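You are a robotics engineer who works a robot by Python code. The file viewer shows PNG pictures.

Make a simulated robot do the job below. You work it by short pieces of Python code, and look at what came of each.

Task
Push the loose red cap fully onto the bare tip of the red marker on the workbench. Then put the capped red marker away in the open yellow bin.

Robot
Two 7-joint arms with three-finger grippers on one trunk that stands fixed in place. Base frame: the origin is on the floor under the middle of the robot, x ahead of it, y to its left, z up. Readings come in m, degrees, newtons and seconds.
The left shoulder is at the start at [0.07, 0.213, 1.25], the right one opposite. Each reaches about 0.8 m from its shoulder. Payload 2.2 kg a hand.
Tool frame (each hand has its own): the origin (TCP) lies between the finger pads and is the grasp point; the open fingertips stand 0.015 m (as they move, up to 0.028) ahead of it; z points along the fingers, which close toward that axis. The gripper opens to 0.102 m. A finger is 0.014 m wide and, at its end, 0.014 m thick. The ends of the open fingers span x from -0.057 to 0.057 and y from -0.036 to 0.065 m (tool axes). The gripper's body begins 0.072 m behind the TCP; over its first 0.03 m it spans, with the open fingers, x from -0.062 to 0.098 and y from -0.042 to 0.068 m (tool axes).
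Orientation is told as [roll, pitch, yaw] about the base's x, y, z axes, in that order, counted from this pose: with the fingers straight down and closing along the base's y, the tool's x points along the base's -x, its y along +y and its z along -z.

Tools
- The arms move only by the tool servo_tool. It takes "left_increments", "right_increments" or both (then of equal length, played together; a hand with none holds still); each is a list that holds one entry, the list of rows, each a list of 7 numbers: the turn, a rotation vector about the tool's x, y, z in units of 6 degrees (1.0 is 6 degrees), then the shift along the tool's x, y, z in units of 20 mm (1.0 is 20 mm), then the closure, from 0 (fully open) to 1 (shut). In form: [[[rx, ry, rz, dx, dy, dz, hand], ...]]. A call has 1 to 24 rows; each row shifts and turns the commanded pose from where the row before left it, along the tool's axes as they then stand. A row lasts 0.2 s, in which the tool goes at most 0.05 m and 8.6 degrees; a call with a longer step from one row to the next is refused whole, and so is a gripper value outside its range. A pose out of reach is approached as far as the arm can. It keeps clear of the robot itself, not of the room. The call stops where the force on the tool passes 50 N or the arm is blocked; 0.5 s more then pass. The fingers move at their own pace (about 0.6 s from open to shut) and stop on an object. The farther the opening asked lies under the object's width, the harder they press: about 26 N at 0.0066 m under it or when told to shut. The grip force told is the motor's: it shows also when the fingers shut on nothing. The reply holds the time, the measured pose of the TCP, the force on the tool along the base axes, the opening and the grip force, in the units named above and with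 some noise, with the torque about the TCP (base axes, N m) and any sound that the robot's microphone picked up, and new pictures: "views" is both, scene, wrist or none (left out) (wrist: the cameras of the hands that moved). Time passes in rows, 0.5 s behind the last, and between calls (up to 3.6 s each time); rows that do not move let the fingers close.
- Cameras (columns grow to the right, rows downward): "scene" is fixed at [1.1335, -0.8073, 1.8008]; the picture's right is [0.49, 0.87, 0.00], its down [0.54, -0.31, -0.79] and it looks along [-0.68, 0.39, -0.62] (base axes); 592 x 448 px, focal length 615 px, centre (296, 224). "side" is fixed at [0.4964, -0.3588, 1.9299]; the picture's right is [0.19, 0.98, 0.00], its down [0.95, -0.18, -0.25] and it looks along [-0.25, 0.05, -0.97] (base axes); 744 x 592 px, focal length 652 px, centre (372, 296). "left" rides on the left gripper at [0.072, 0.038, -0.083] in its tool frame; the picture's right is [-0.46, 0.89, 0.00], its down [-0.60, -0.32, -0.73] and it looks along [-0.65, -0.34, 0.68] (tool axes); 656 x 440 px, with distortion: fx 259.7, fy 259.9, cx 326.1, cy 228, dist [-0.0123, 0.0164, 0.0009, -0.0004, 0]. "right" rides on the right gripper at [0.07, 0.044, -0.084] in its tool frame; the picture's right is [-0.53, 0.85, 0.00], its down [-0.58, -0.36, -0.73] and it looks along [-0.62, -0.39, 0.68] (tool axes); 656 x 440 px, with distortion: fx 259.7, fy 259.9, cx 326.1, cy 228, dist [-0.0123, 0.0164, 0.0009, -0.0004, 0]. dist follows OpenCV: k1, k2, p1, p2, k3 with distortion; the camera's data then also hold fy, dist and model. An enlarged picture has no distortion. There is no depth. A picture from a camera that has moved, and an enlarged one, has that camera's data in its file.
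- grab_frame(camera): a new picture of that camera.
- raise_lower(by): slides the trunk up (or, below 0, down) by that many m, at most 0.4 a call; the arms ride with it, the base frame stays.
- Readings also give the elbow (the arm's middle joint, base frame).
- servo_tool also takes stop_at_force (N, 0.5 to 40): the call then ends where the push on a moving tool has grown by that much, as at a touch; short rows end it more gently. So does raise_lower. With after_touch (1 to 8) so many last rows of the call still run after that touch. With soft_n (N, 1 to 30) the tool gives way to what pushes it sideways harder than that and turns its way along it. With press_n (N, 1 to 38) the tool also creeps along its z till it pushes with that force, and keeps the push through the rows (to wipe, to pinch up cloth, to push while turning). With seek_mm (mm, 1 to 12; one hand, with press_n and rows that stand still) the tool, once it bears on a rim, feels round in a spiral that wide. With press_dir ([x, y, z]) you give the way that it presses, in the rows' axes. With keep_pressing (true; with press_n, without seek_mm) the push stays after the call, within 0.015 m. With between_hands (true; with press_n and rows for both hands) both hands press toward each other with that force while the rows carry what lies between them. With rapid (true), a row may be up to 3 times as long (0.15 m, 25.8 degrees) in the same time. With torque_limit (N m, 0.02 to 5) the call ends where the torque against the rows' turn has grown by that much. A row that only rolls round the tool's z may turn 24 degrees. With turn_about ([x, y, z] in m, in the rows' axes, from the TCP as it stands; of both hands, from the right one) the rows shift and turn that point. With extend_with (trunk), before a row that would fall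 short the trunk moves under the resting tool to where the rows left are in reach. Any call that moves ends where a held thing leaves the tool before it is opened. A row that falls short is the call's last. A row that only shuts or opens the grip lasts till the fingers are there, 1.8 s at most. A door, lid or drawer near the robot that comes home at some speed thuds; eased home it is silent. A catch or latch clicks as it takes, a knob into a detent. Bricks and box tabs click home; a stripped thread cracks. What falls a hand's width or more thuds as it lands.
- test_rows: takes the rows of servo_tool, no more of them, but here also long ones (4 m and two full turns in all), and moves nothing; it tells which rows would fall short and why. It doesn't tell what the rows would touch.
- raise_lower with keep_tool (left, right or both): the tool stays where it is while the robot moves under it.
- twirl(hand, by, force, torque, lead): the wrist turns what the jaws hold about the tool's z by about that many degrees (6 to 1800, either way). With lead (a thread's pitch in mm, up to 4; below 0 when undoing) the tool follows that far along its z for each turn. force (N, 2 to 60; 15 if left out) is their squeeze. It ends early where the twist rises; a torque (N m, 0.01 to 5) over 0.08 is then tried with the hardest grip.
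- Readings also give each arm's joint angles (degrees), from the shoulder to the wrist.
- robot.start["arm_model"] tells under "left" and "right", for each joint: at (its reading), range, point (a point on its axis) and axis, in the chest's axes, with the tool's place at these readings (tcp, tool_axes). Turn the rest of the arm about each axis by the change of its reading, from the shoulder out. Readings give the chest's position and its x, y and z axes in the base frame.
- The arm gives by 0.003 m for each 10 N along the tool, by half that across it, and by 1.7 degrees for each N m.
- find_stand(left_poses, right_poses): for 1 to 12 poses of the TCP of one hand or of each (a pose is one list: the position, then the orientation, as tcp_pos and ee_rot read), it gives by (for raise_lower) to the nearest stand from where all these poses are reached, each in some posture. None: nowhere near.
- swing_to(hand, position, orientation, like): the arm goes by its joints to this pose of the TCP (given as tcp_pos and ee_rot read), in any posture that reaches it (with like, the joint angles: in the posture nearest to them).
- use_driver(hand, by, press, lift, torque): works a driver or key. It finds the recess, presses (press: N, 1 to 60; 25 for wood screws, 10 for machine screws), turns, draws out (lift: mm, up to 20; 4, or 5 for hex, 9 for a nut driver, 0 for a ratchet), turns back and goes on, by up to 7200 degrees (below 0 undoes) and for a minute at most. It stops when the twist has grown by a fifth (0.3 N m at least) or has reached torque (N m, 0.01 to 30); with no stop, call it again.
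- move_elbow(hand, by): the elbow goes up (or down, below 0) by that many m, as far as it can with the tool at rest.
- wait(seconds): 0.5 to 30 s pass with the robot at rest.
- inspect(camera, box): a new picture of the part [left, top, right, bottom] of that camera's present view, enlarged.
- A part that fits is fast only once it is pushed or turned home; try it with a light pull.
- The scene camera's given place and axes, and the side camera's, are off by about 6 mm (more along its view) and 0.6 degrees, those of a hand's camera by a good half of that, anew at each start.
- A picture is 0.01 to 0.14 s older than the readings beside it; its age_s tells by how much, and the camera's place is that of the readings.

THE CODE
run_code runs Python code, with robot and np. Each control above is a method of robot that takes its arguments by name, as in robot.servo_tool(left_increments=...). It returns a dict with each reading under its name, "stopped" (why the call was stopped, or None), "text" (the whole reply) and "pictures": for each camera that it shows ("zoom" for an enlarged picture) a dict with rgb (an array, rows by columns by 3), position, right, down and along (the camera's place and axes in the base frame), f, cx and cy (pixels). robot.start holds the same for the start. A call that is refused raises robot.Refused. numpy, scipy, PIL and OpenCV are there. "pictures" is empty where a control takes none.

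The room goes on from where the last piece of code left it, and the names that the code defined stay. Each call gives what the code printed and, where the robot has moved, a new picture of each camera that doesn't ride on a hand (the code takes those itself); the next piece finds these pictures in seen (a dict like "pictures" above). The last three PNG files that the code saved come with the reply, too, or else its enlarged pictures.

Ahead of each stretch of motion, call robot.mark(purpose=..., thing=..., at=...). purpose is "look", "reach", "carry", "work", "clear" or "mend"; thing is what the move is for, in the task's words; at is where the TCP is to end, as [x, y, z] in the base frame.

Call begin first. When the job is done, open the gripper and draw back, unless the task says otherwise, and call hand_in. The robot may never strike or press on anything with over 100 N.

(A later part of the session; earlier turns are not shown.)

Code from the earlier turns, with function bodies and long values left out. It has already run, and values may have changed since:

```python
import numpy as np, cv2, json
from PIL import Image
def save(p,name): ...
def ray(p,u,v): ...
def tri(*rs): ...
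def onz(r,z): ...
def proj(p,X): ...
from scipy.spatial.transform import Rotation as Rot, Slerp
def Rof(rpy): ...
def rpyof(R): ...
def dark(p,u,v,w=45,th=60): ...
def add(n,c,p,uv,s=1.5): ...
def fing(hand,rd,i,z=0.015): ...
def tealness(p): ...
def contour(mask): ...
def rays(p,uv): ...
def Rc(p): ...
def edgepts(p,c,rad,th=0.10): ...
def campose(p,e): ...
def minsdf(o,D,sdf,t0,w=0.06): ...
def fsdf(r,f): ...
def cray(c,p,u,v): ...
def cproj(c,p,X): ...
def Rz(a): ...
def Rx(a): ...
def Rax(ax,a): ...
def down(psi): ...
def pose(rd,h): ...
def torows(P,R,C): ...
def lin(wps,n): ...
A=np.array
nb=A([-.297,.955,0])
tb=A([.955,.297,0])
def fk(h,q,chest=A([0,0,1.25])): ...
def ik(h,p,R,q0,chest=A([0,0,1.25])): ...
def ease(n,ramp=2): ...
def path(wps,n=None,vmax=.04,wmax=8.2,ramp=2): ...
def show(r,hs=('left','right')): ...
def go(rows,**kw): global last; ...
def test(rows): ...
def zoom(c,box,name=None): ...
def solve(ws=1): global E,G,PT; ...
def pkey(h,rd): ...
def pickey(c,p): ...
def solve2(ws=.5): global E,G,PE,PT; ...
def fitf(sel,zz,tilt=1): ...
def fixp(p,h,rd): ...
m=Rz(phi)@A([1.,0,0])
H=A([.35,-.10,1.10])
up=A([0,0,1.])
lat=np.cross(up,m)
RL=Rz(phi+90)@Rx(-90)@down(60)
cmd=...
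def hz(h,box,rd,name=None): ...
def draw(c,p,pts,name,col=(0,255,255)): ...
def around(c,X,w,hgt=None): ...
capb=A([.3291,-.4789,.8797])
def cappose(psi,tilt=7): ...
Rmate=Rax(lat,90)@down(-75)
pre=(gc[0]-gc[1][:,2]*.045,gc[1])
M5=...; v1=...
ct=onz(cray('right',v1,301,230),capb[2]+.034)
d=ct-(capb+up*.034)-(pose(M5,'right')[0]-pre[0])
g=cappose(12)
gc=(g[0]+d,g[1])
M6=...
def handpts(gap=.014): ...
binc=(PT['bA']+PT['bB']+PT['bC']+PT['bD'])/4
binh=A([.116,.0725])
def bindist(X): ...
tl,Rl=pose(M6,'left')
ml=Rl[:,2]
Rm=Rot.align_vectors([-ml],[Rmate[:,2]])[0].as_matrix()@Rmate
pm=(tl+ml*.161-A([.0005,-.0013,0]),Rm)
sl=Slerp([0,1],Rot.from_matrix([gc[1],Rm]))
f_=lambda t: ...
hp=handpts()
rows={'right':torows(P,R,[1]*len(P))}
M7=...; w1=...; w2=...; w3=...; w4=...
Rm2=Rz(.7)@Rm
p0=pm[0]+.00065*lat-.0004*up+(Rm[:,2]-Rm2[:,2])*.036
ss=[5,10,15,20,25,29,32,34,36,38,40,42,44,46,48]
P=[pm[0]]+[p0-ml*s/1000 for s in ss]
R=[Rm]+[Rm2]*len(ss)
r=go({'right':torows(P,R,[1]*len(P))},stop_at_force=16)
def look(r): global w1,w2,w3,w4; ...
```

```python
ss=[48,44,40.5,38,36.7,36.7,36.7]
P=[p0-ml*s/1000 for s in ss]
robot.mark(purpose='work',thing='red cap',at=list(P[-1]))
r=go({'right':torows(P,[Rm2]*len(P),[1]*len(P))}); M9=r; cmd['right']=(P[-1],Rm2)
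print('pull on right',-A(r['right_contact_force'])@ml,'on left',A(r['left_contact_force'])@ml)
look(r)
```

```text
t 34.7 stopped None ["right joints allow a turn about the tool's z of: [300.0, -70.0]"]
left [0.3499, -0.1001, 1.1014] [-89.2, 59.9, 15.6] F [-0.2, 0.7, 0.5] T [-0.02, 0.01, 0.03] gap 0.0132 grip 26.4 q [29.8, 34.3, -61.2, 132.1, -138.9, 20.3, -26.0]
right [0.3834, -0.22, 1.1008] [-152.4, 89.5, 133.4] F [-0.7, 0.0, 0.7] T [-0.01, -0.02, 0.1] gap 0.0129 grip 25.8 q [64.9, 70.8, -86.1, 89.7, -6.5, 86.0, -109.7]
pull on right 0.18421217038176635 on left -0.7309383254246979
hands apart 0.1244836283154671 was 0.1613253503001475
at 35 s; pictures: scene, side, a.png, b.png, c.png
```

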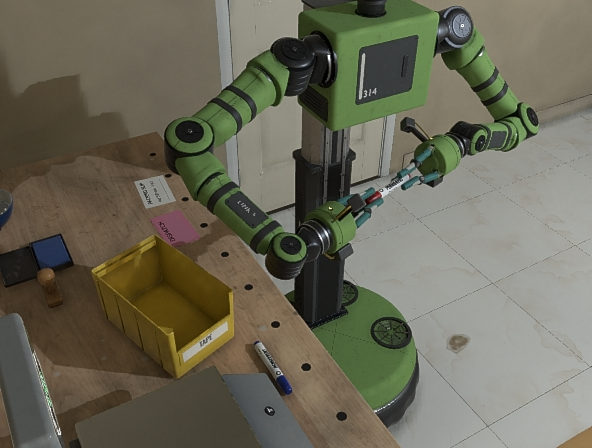

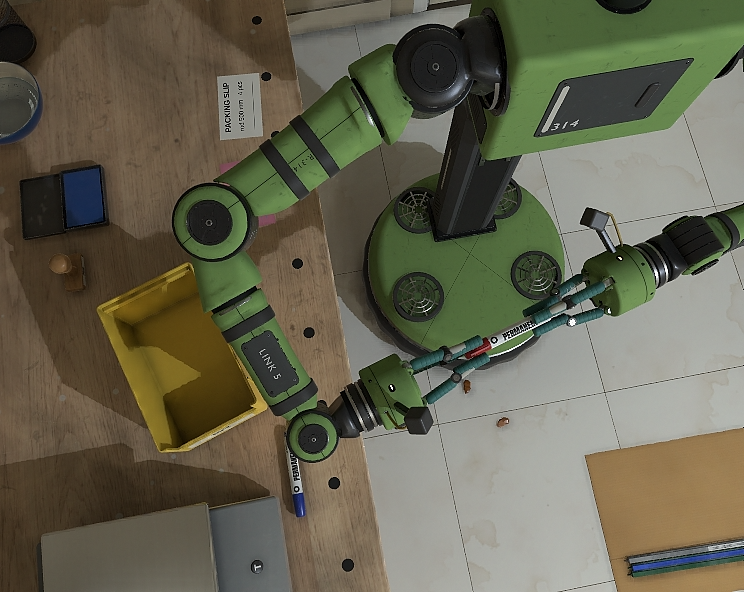

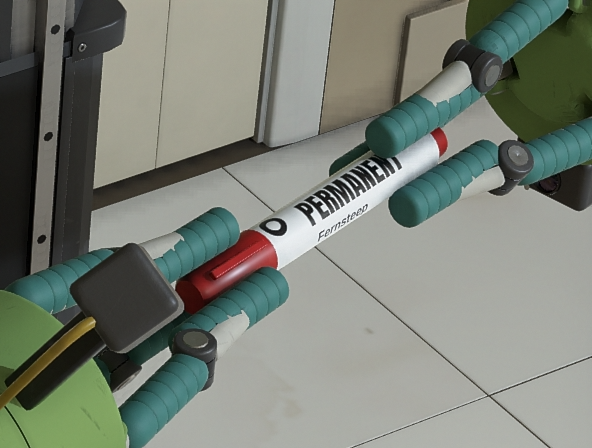

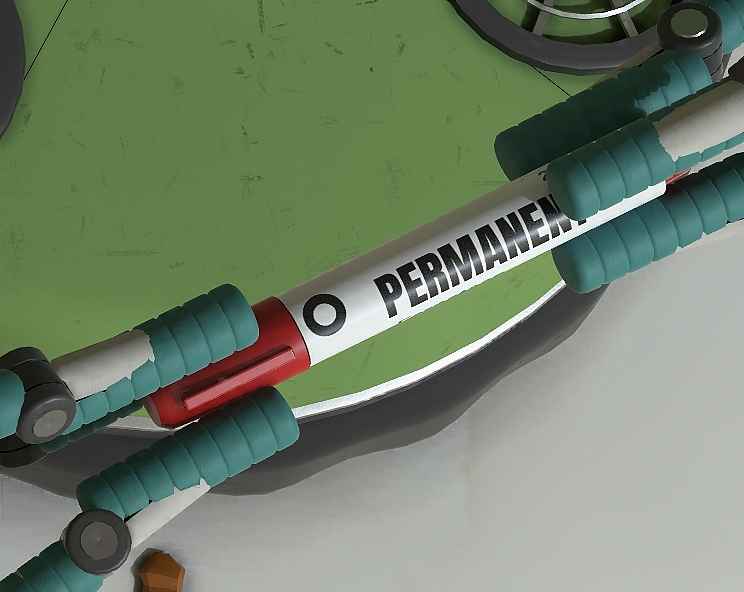

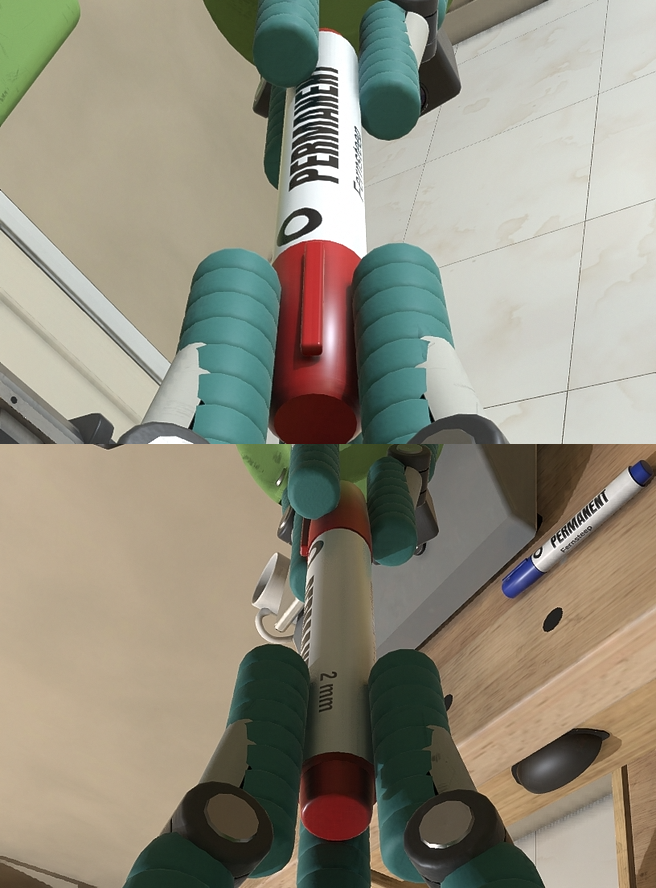

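```python
ss=[36.7,34.8,33,33,33,33]
P=[p0-ml*s/1000 for s in ss]
robot.mark(purpose='work',thing='red cap',at=list(P[-1]))
r=go({'right':torows(P,[Rm2]*len(P),[1]*len(P))}); M10=r; cmd['right']=(P[-1],Rm2)
print('pull on right',-A(r['right_contact_force'])@ml,'on left',A(r['left_contact_force'])@ml)
look(r)
```

```text
t 35.8 stopped None ["right joints allow a turn about the tool's z of: [300.0, -70.0]"]
left [0.3498, -0.1029, 1.1026] [-89.2, 59.9, 15.6] F [1.2, -3.9, 0.2] T [-0.01, 0.01, 0.05] gap 0.0132 grip 25.9 q [29.7, 33.9, -61.2, 131.9, -139.0, 20.5, -25.9]
right [0.3827, -0.2216, 1.1007] [-154.7, 89.6, 131.1] F [-1.5, 3.2, -0.7] T [-0.05, -0.02, 0.03] gap 0.0129 grip 26.0 q [64.9, 70.7, -86.1, 89.4, -6.5, 86.3, -109.7]
pull on right 3.473687069167374 on left 4.076108751438191
hands apart 0.12317771363427858 was 0.1613253503001475
at 36 s; pictures: scene, side, a.png, b.png, c.png
```

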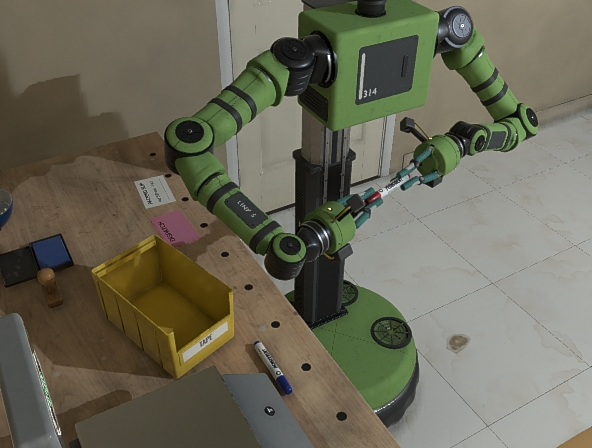

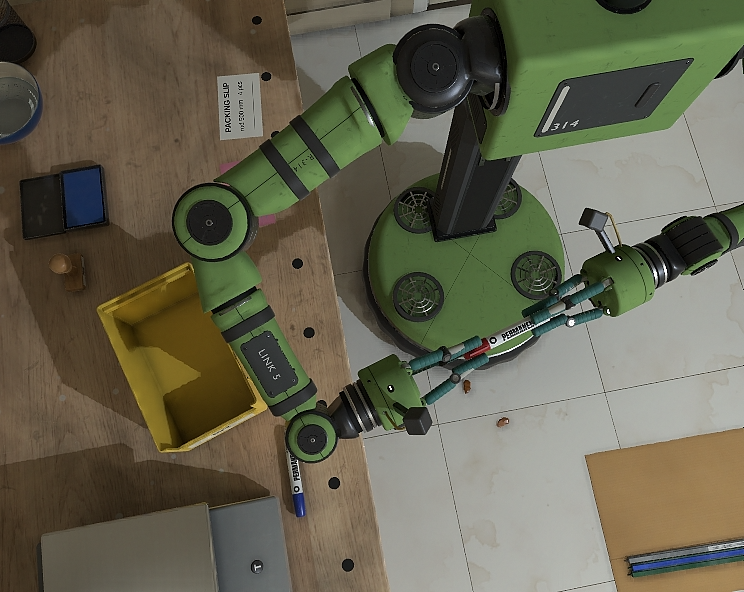

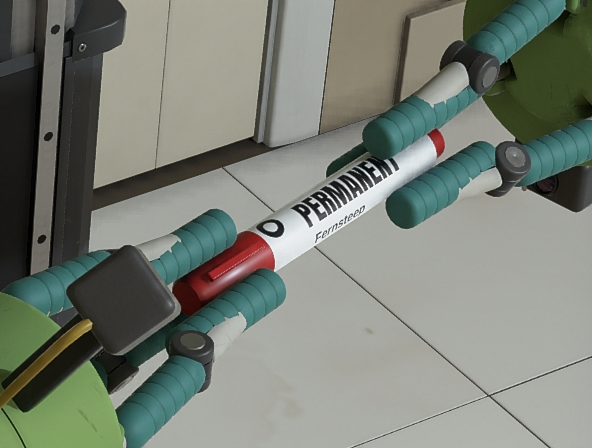

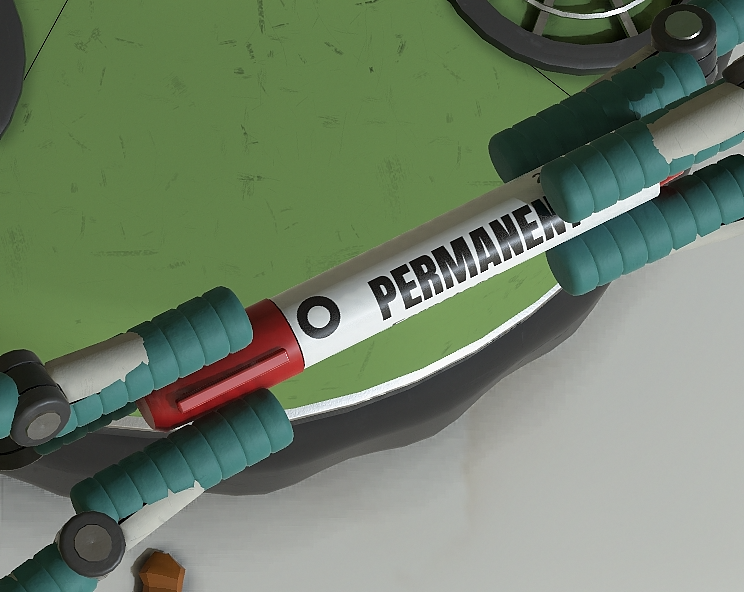

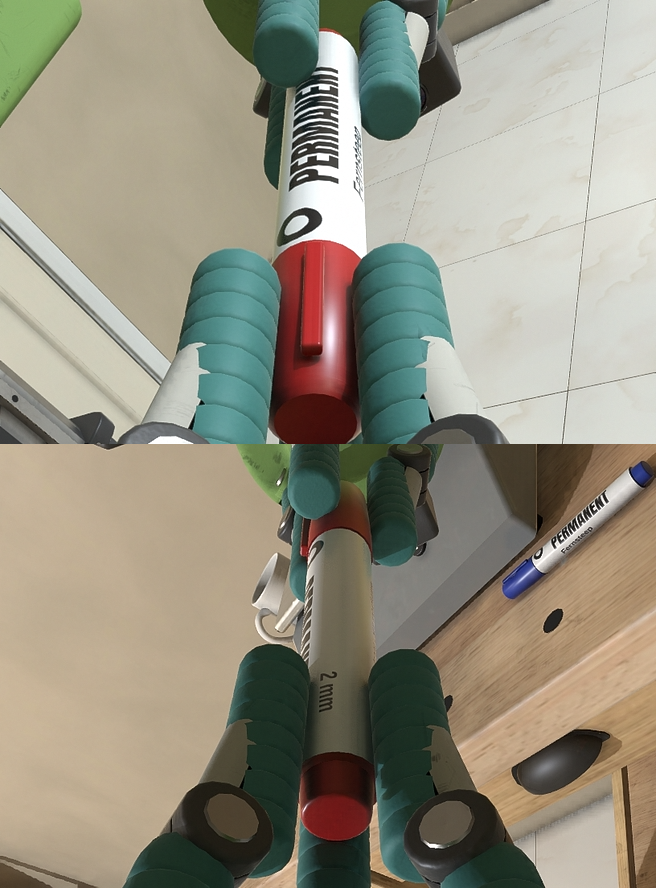

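```python
print((p0-H)@lat,(p0-H)@up,(p0-H)@m)
RG=down(-74.7); axp=H+up*.001+lat*0
sl=Slerp([0,1],Rot.from_matrix([Rm2,RG]))
pc=cmd['right'][0]; Q0=pc+Rm2[:,2]*.020; Q1=axp+m*.064
P=[pc,pc,pc-lat*.004,pc-lat*.0075];R=[Rm2]*4;C=[1,.62,.5,.5]
e=ease(13,2)
for t in e[1:]:
    Rr=sl(min(t,1)).as_matrix();k=np.clip((t-.6)/.4,0,1)
    P.append(Q0+(Q1-Q0)*t**1.5-Rr[:,2]*.020-lat*(.0075-.0022*k));R.append(Rr);C.append(.5+.1*k)
rows={'right':torows(P,R,C)};print(max(np.linalg.norm(x[:3])*6 for x in rows['right']))
if test(rows):
    robot.mark(purpose='reach',thing='capped red marker',at=list(P[-1]))
    r=go(rows); M11=r; cmd['right']=(P[-1],R[-1]); print(P[-1])
    w1=zoom('scene',around('scene',tl+ml*.06,100),'a.png')
    w3=hz('right',[190,80,460,260],r);w4=hz('left',[200,70,440,230],r)
    Image.fromarray(np.vstack([w3['rgb'],w4['rgb']]).astype(np.uint8)).save('c.png')
```

```text
0.0004602933966555037 0.001813559907743123 0.15914569943201118
8.213765998472816
{'right': 16} every row is in reach
t 39.7 stopped None ["right joints allow a turn about the tool's z of: [200.0, -140.0]"]
left [0.3496, -0.1012, 1.1031] [-89.3, 59.9, 15.5] F [0.1, -1.5, -0.4] T [-0.01, 0.0, -0.03] gap 0.0132 grip 25.8 q [29.8, 34.2, -61.0, 132.2, -138.9, 20.6, -25.9]
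right [0.3613, -0.1638, 1.1203] [0.4, 0.0, -74.9] F [0.5, 0.2, 0.4] T [0.03, 0.01, 0.01] gap 0.0401 grip 0.0 q [105.3, 51.1, -88.9, 127.9, -74.6, 94.2, -27.8]
[ 0.3614 -0.1632  1.121 ]
at 40 s; pictures: scene, side, a.png, c.png
```

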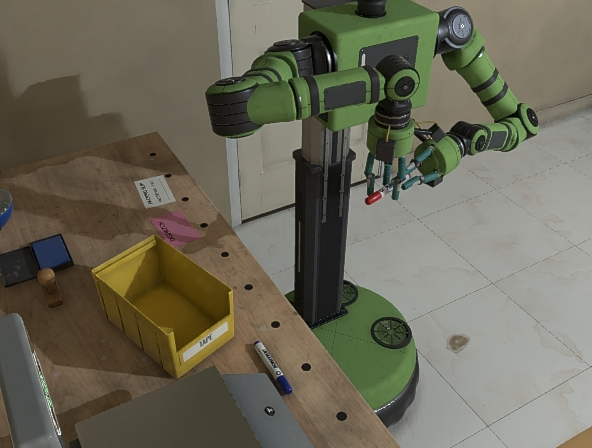

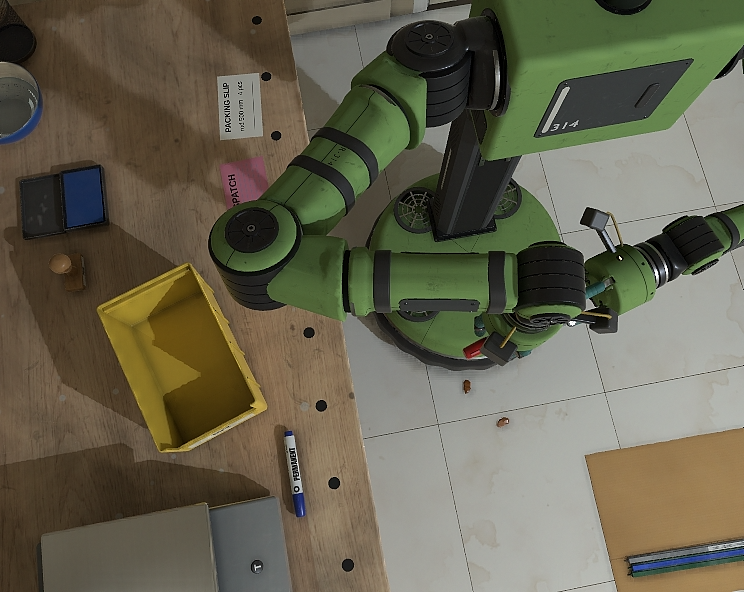

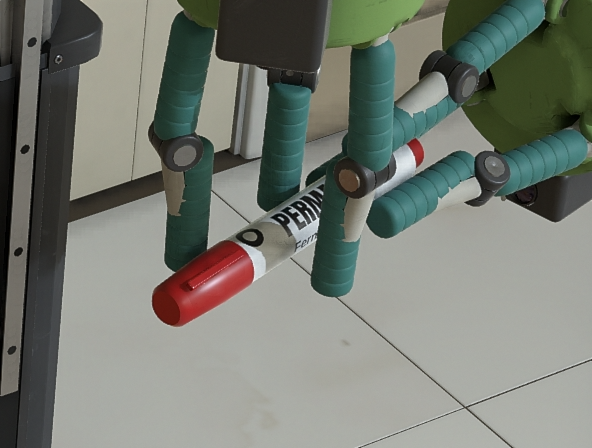

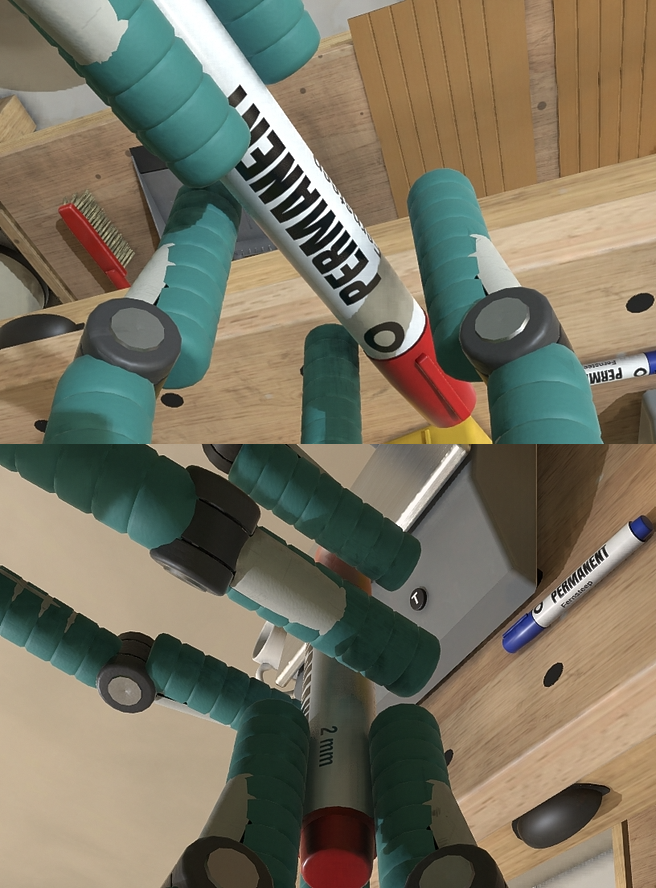

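```python
r=go({'right':[[0]*6+[c] for c in (.7,.8,1.)]}); M12=r
zoom('scene',around('scene',tl+ml*.06,100),'a.png')
pg=cmd['right'][0]
RB=down(-153); B=binc-tb*.013+nb*.005
def at(z): return A([B[0],B[1],z])
P,R=path([(pg,RG),(pg+m*.03,RG),(A([.345,-.40,1.115]),down(-118)),(at(1.072)+nb*.022,down(-151)),(at(1.02),RB),(at(.928),RB)],n=19)
hp=np.vstack([handpts(.023),[[x,.005,.029] for x in np.linspace(-.056,.072,12)]])
print([round(float(bindist(p_+hp@r_.T)),3) for p_,r_ in zip(P,R)], bindist(at(.91)+handpts(.042)@RB.T))
rowsB={'right':torows(P,R,[1]*len(P))};print(max(np.linalg.norm(x[:3])*6 for x in rowsB['right']),max(np.linalg.norm(x[3:6])*.02 for x in rowsB['right']))
test(rowsB)
```

```text
t 40.9 stopped None ["right joints allow a turn about the tool's z of: [200.0, -140.0]"]
left [0.3497, -0.1012, 1.1029] [-89.3, 59.9, 15.6] F [0.6, 0.1, 0.6] T [-0.05, 0.01, 0.05] gap 0.0132 grip 25.4 q [29.7, 34.2, -61.0, 132.2, -138.9, 20.6, -25.9]
right [0.3612, -0.164, 1.1203] [0.3, -0.1, -74.9] F [-0.2, -0.7, 1.1] T [-0.01, 0.01, -0.06] gap 0.0228 grip 25.6 q [105.3, 51.0, -88.9, 127.9, -74.6, 94.3, -27.6]
[0.3, 0.289, 0.267, 0.232, 0.199, 0.168, 0.142, 0.119, 0.1, 0.084, 0.073, 0.066, 0.059, 0.049, 0.042, 0.043, 0.038, 0.036, 0.022, 0.021] 0.021055892107954118
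7.2358604817693895 0.03529685427527429
{'right': 19} every row is in reach
at 41 s; pictures: scene, side, a.png
```

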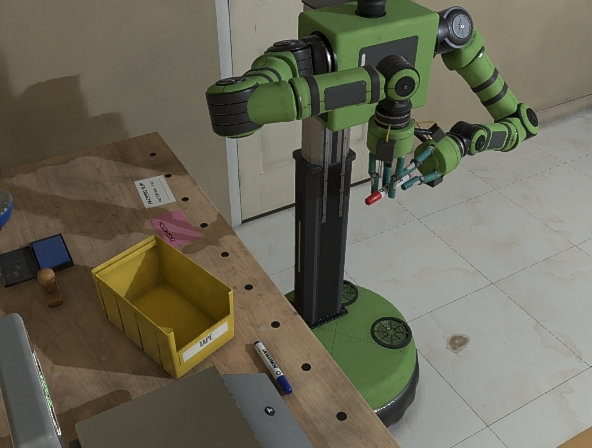

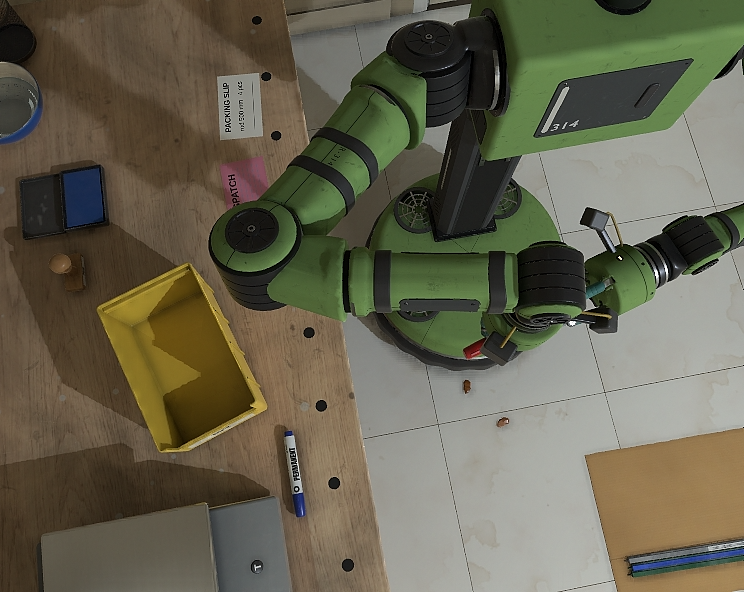

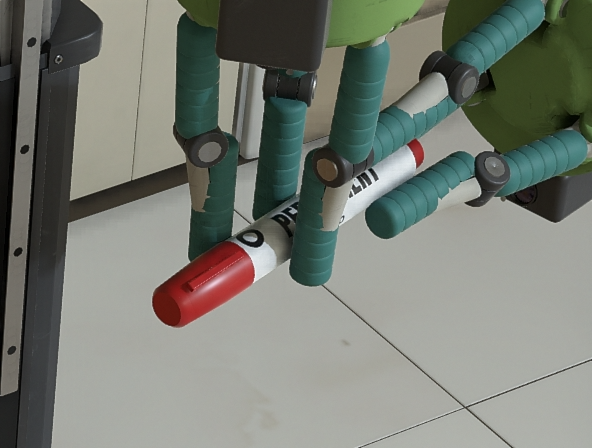

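```python
pl=cmd['left'][0]
P=[pl-m*s for s in (0,0,0,.012,.035,.058,.07)]
robot.mark(purpose='clear',thing='capped red marker',at=list(P[-1]))
r=go({'left':torows(P,[RL]*len(P),[1,.65,.55,.45,.3,.15,0])}); cmd['left']=(P[-1],RL)
if not r['stopped'] and r['right_finger_gap']>.02:
    robot.mark(purpose='carry',thing='capped red marker',at=list(at(.911)))
    r=go(rowsB,views='wrist'); M13=r; cmd['right']=(at(.928),RB)
    pb=fixp(r['pictures']['right'],'right',r); save(pb,'a.png'); zoom('scene',[70,225,270,385],'b.png')
```

```text
t 43.0 stopped None ["left joints allow a turn about the tool's z of: [170.0, -240.0]"]
left [0.3323, -0.0322, 1.103] [-89.1, 59.9, 15.9] F [1.1, 0.3, 0.1] T [0.0, -0.03, -0.02] gap 0.1 grip 0.1 q [30.0, 52.3, -62.6, 139.6, -131.2, 9.6, -28.6]
right [0.3612, -0.1638, 1.1202] [0.3, -0.1, -74.9] F [-0.7, -0.1, -0.3] T [-0.02, -0.04, 0.0] gap 0.0228 grip 25.2 q [105.3, 51.0, -88.9, 127.9, -74.6, 94.3, -27.7]
t 47.3 stopped None ["right joints allow a turn about the tool's z of: [210.0, -130.0]"]
left [0.3326, -0.0321, 1.103] [-89.1, 59.9, 15.8] F [-0.2, -0.3, -0.6] T [0.0, 0.01, 0.0] gap 0.1 grip 0.1 q [30.2, 52.4, -63.1, 139.4, -131.3, 9.2, -28.6]
right [0.2755, -0.6069, 0.9271] [0.0, -0.2, -153.3] F [-1.1, -0.4, -0.1] T [0.0, 0.0, -0.02] gap 0.0228 grip 25.5 q [96.5, 102.9, -115.5, 88.0, -90.9, 70.9, -41.2]
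at 47 s; pictures: scene, side, a.png, b.png
```

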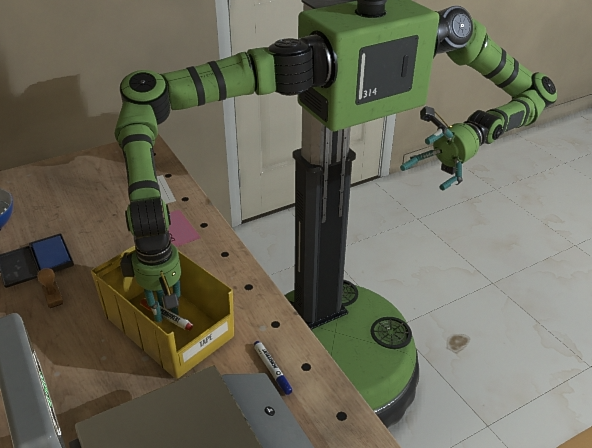

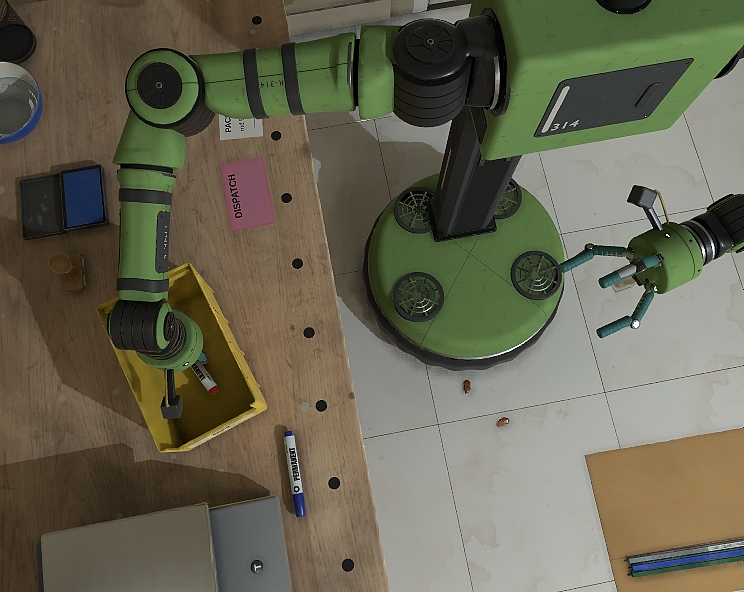

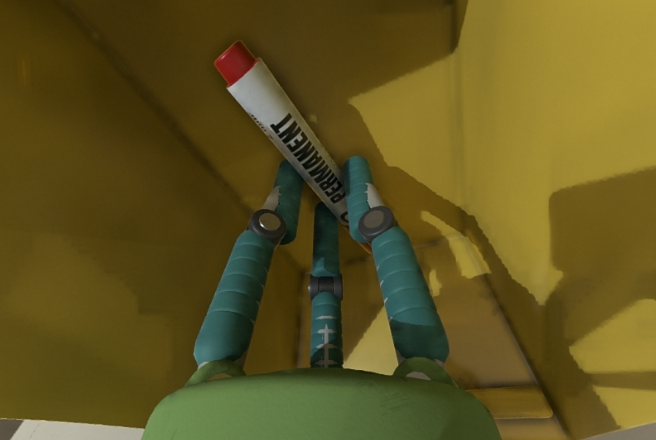

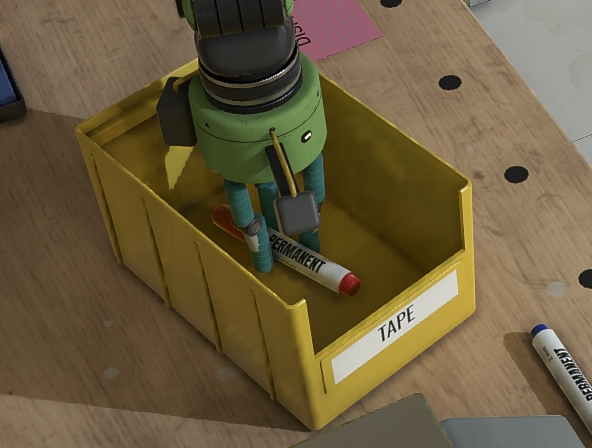

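```python
zs=[.928,.923,.919,.916,.914,.912,.9105,.909]
robot.mark(purpose='carry',thing='capped red marker',at=list(at(.911)))
r=go({'right':torows([at(z) for z in zs],[RB]*len(zs),[1]*len(zs))},stop_at_force=3,views='wrist'); M14=r
save(r['pictures']['right'],'a.png'); zoom('scene',[110,275,220,355],'b.png')
```

```text
t 49.3 stopped stopped in row 7 (right hand): the force on the tool changed by as much as was asked; the commanded pose now lies on the row's line, as far along as the tool got ["right joints allow a turn about the tool's z of: [210.0, -130.0]", "stopped in row 7 (right hand): the force on the tool changed by as much as was asked; the commanded pose now lies on the row's line, as far along as the tool got"]
left [0.3326, -0.032, 1.1029] [-89.1, 59.9, 15.8] F [0.7, -0.7, -0.3] T [0.01, 0.01, 0.01] gap 0.1 grip 0.0 q [30.3, 52.4, -63.1, 139.4, -131.3, 9.2, -28.6]
right [0.2756, -0.6068, 0.9117] [-0.1, -0.2, -153.2] F [0.5, 0.7, -0.1] T [0.03, -0.01, -0.01] gap 0.0228 grip 25.5 q [95.0, 101.5, -117.8, 86.6, -89.7, 67.3, -41.5]
at 49 s; pictures: scene, side, a.png, b.png
```

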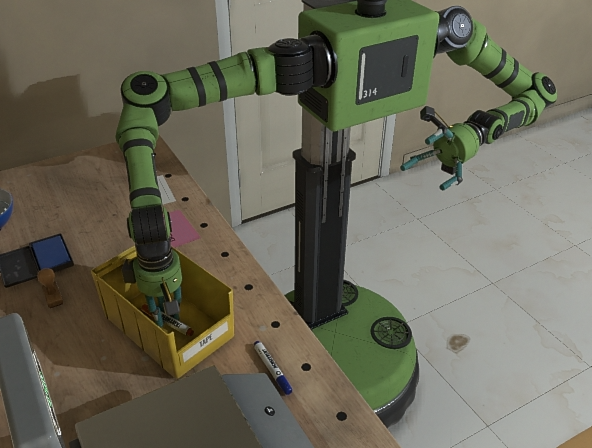

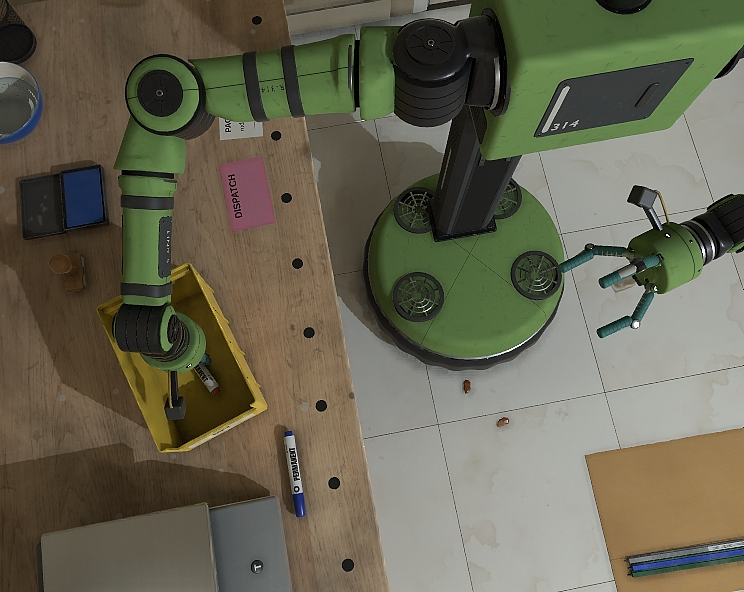

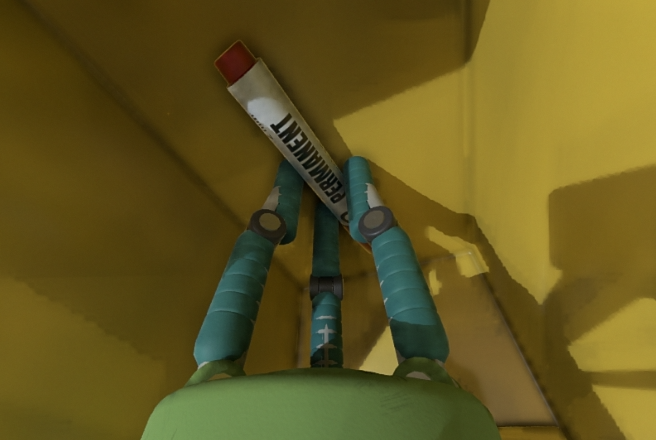

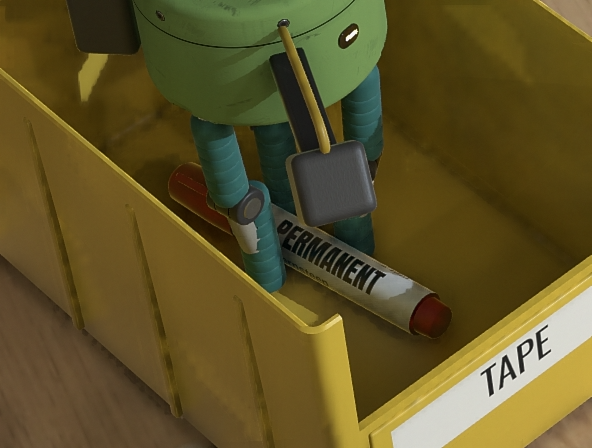

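```python
end=at(1.16)+nb*.06
P,R=path([(at(.9125),RB),(at(1.06),RB),(end,RB)],n=9)
C=[1,.68,.57]+[.57*float(np.clip((1.16-p_[2])/.1,0,1)) for p_ in P[1:]]
rows={'right':torows([P[0]]*2+P,[RB]*2+R,C)}
if test(rows):
    robot.mark(purpose='clear',thing='capped red marker',at=list(end))
    r=go(rows,views='wrist'); M15=r
    f1=zoom('scene',[70,225,270,385],'a.png'); f2=zoom('scene',[120,285,215,355],'b.png')
    pb=fixp(r['pictures']['right'],'right',r); q=cproj('right',pb,at(.891)); print(q)
    f3=hz('right',[q[0]-100,max(0,q[1]-70),q[0]+100,max(0,q[1]-70)+135],r,'c.png')
```

```text
{'right': 11} every row is in reach
t 52.5 stopped None ["right joints allow a turn about the tool's z of: [200.0, -140.0]"]
left [0.3323, -0.0321, 1.1033] [-89.2, 59.9, 15.7] F [0.1, 0.0, 0.8] T [0.05, 0.01, -0.01] gap 0.1 grip 0.0 q [30.5, 52.5, -63.4, 139.4, -132.1, 9.0, -27.8]
right [0.2593, -0.5502, 1.1579] [-0.2, -0.2, -152.9] F [-1.3, 0.1, 0.6] T [0.01, 0.01, -0.01] gap 0.1002 grip 0.0 q [89.4, 107.2, -66.1, 103.3, -84.2, 112.8, -29.8]
[374.1357  33.8624]
at 52 s; pictures: scene, side, a.png, b.png, c.png
```

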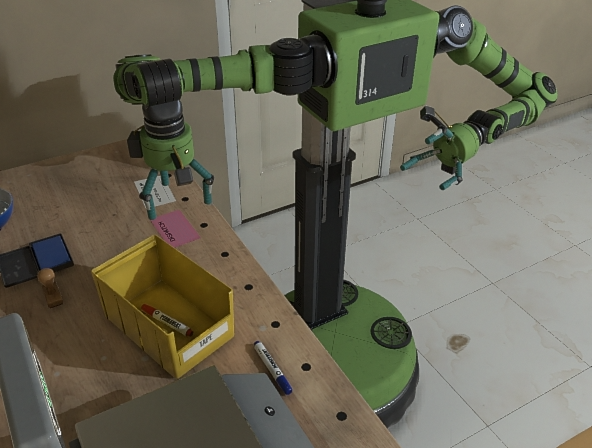

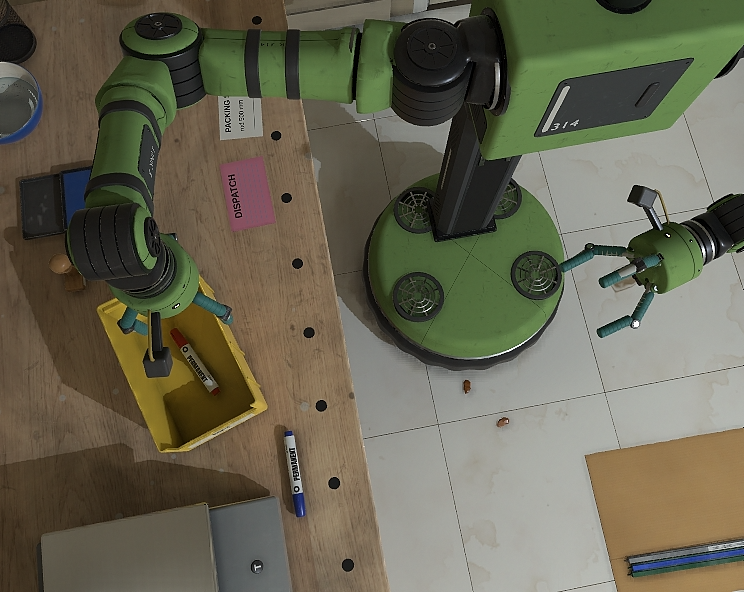

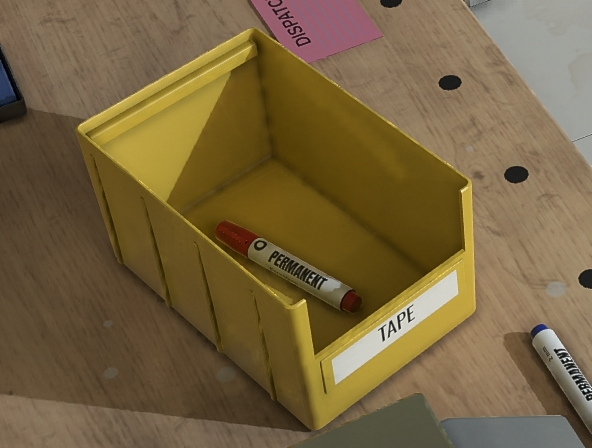

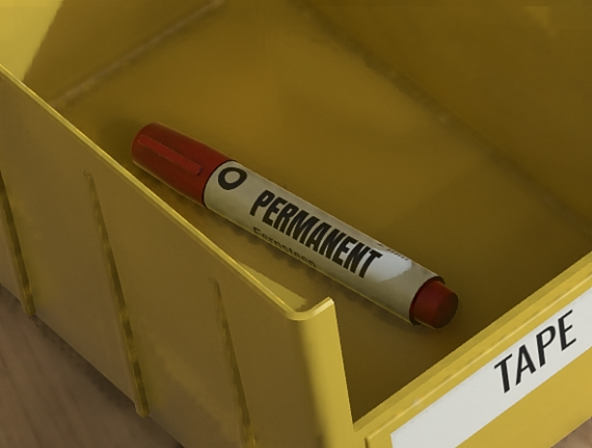

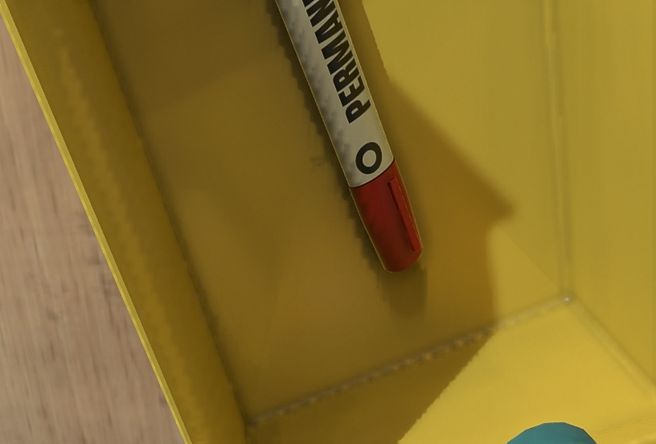

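Request:
hand_in()

```text
Handed in.
```

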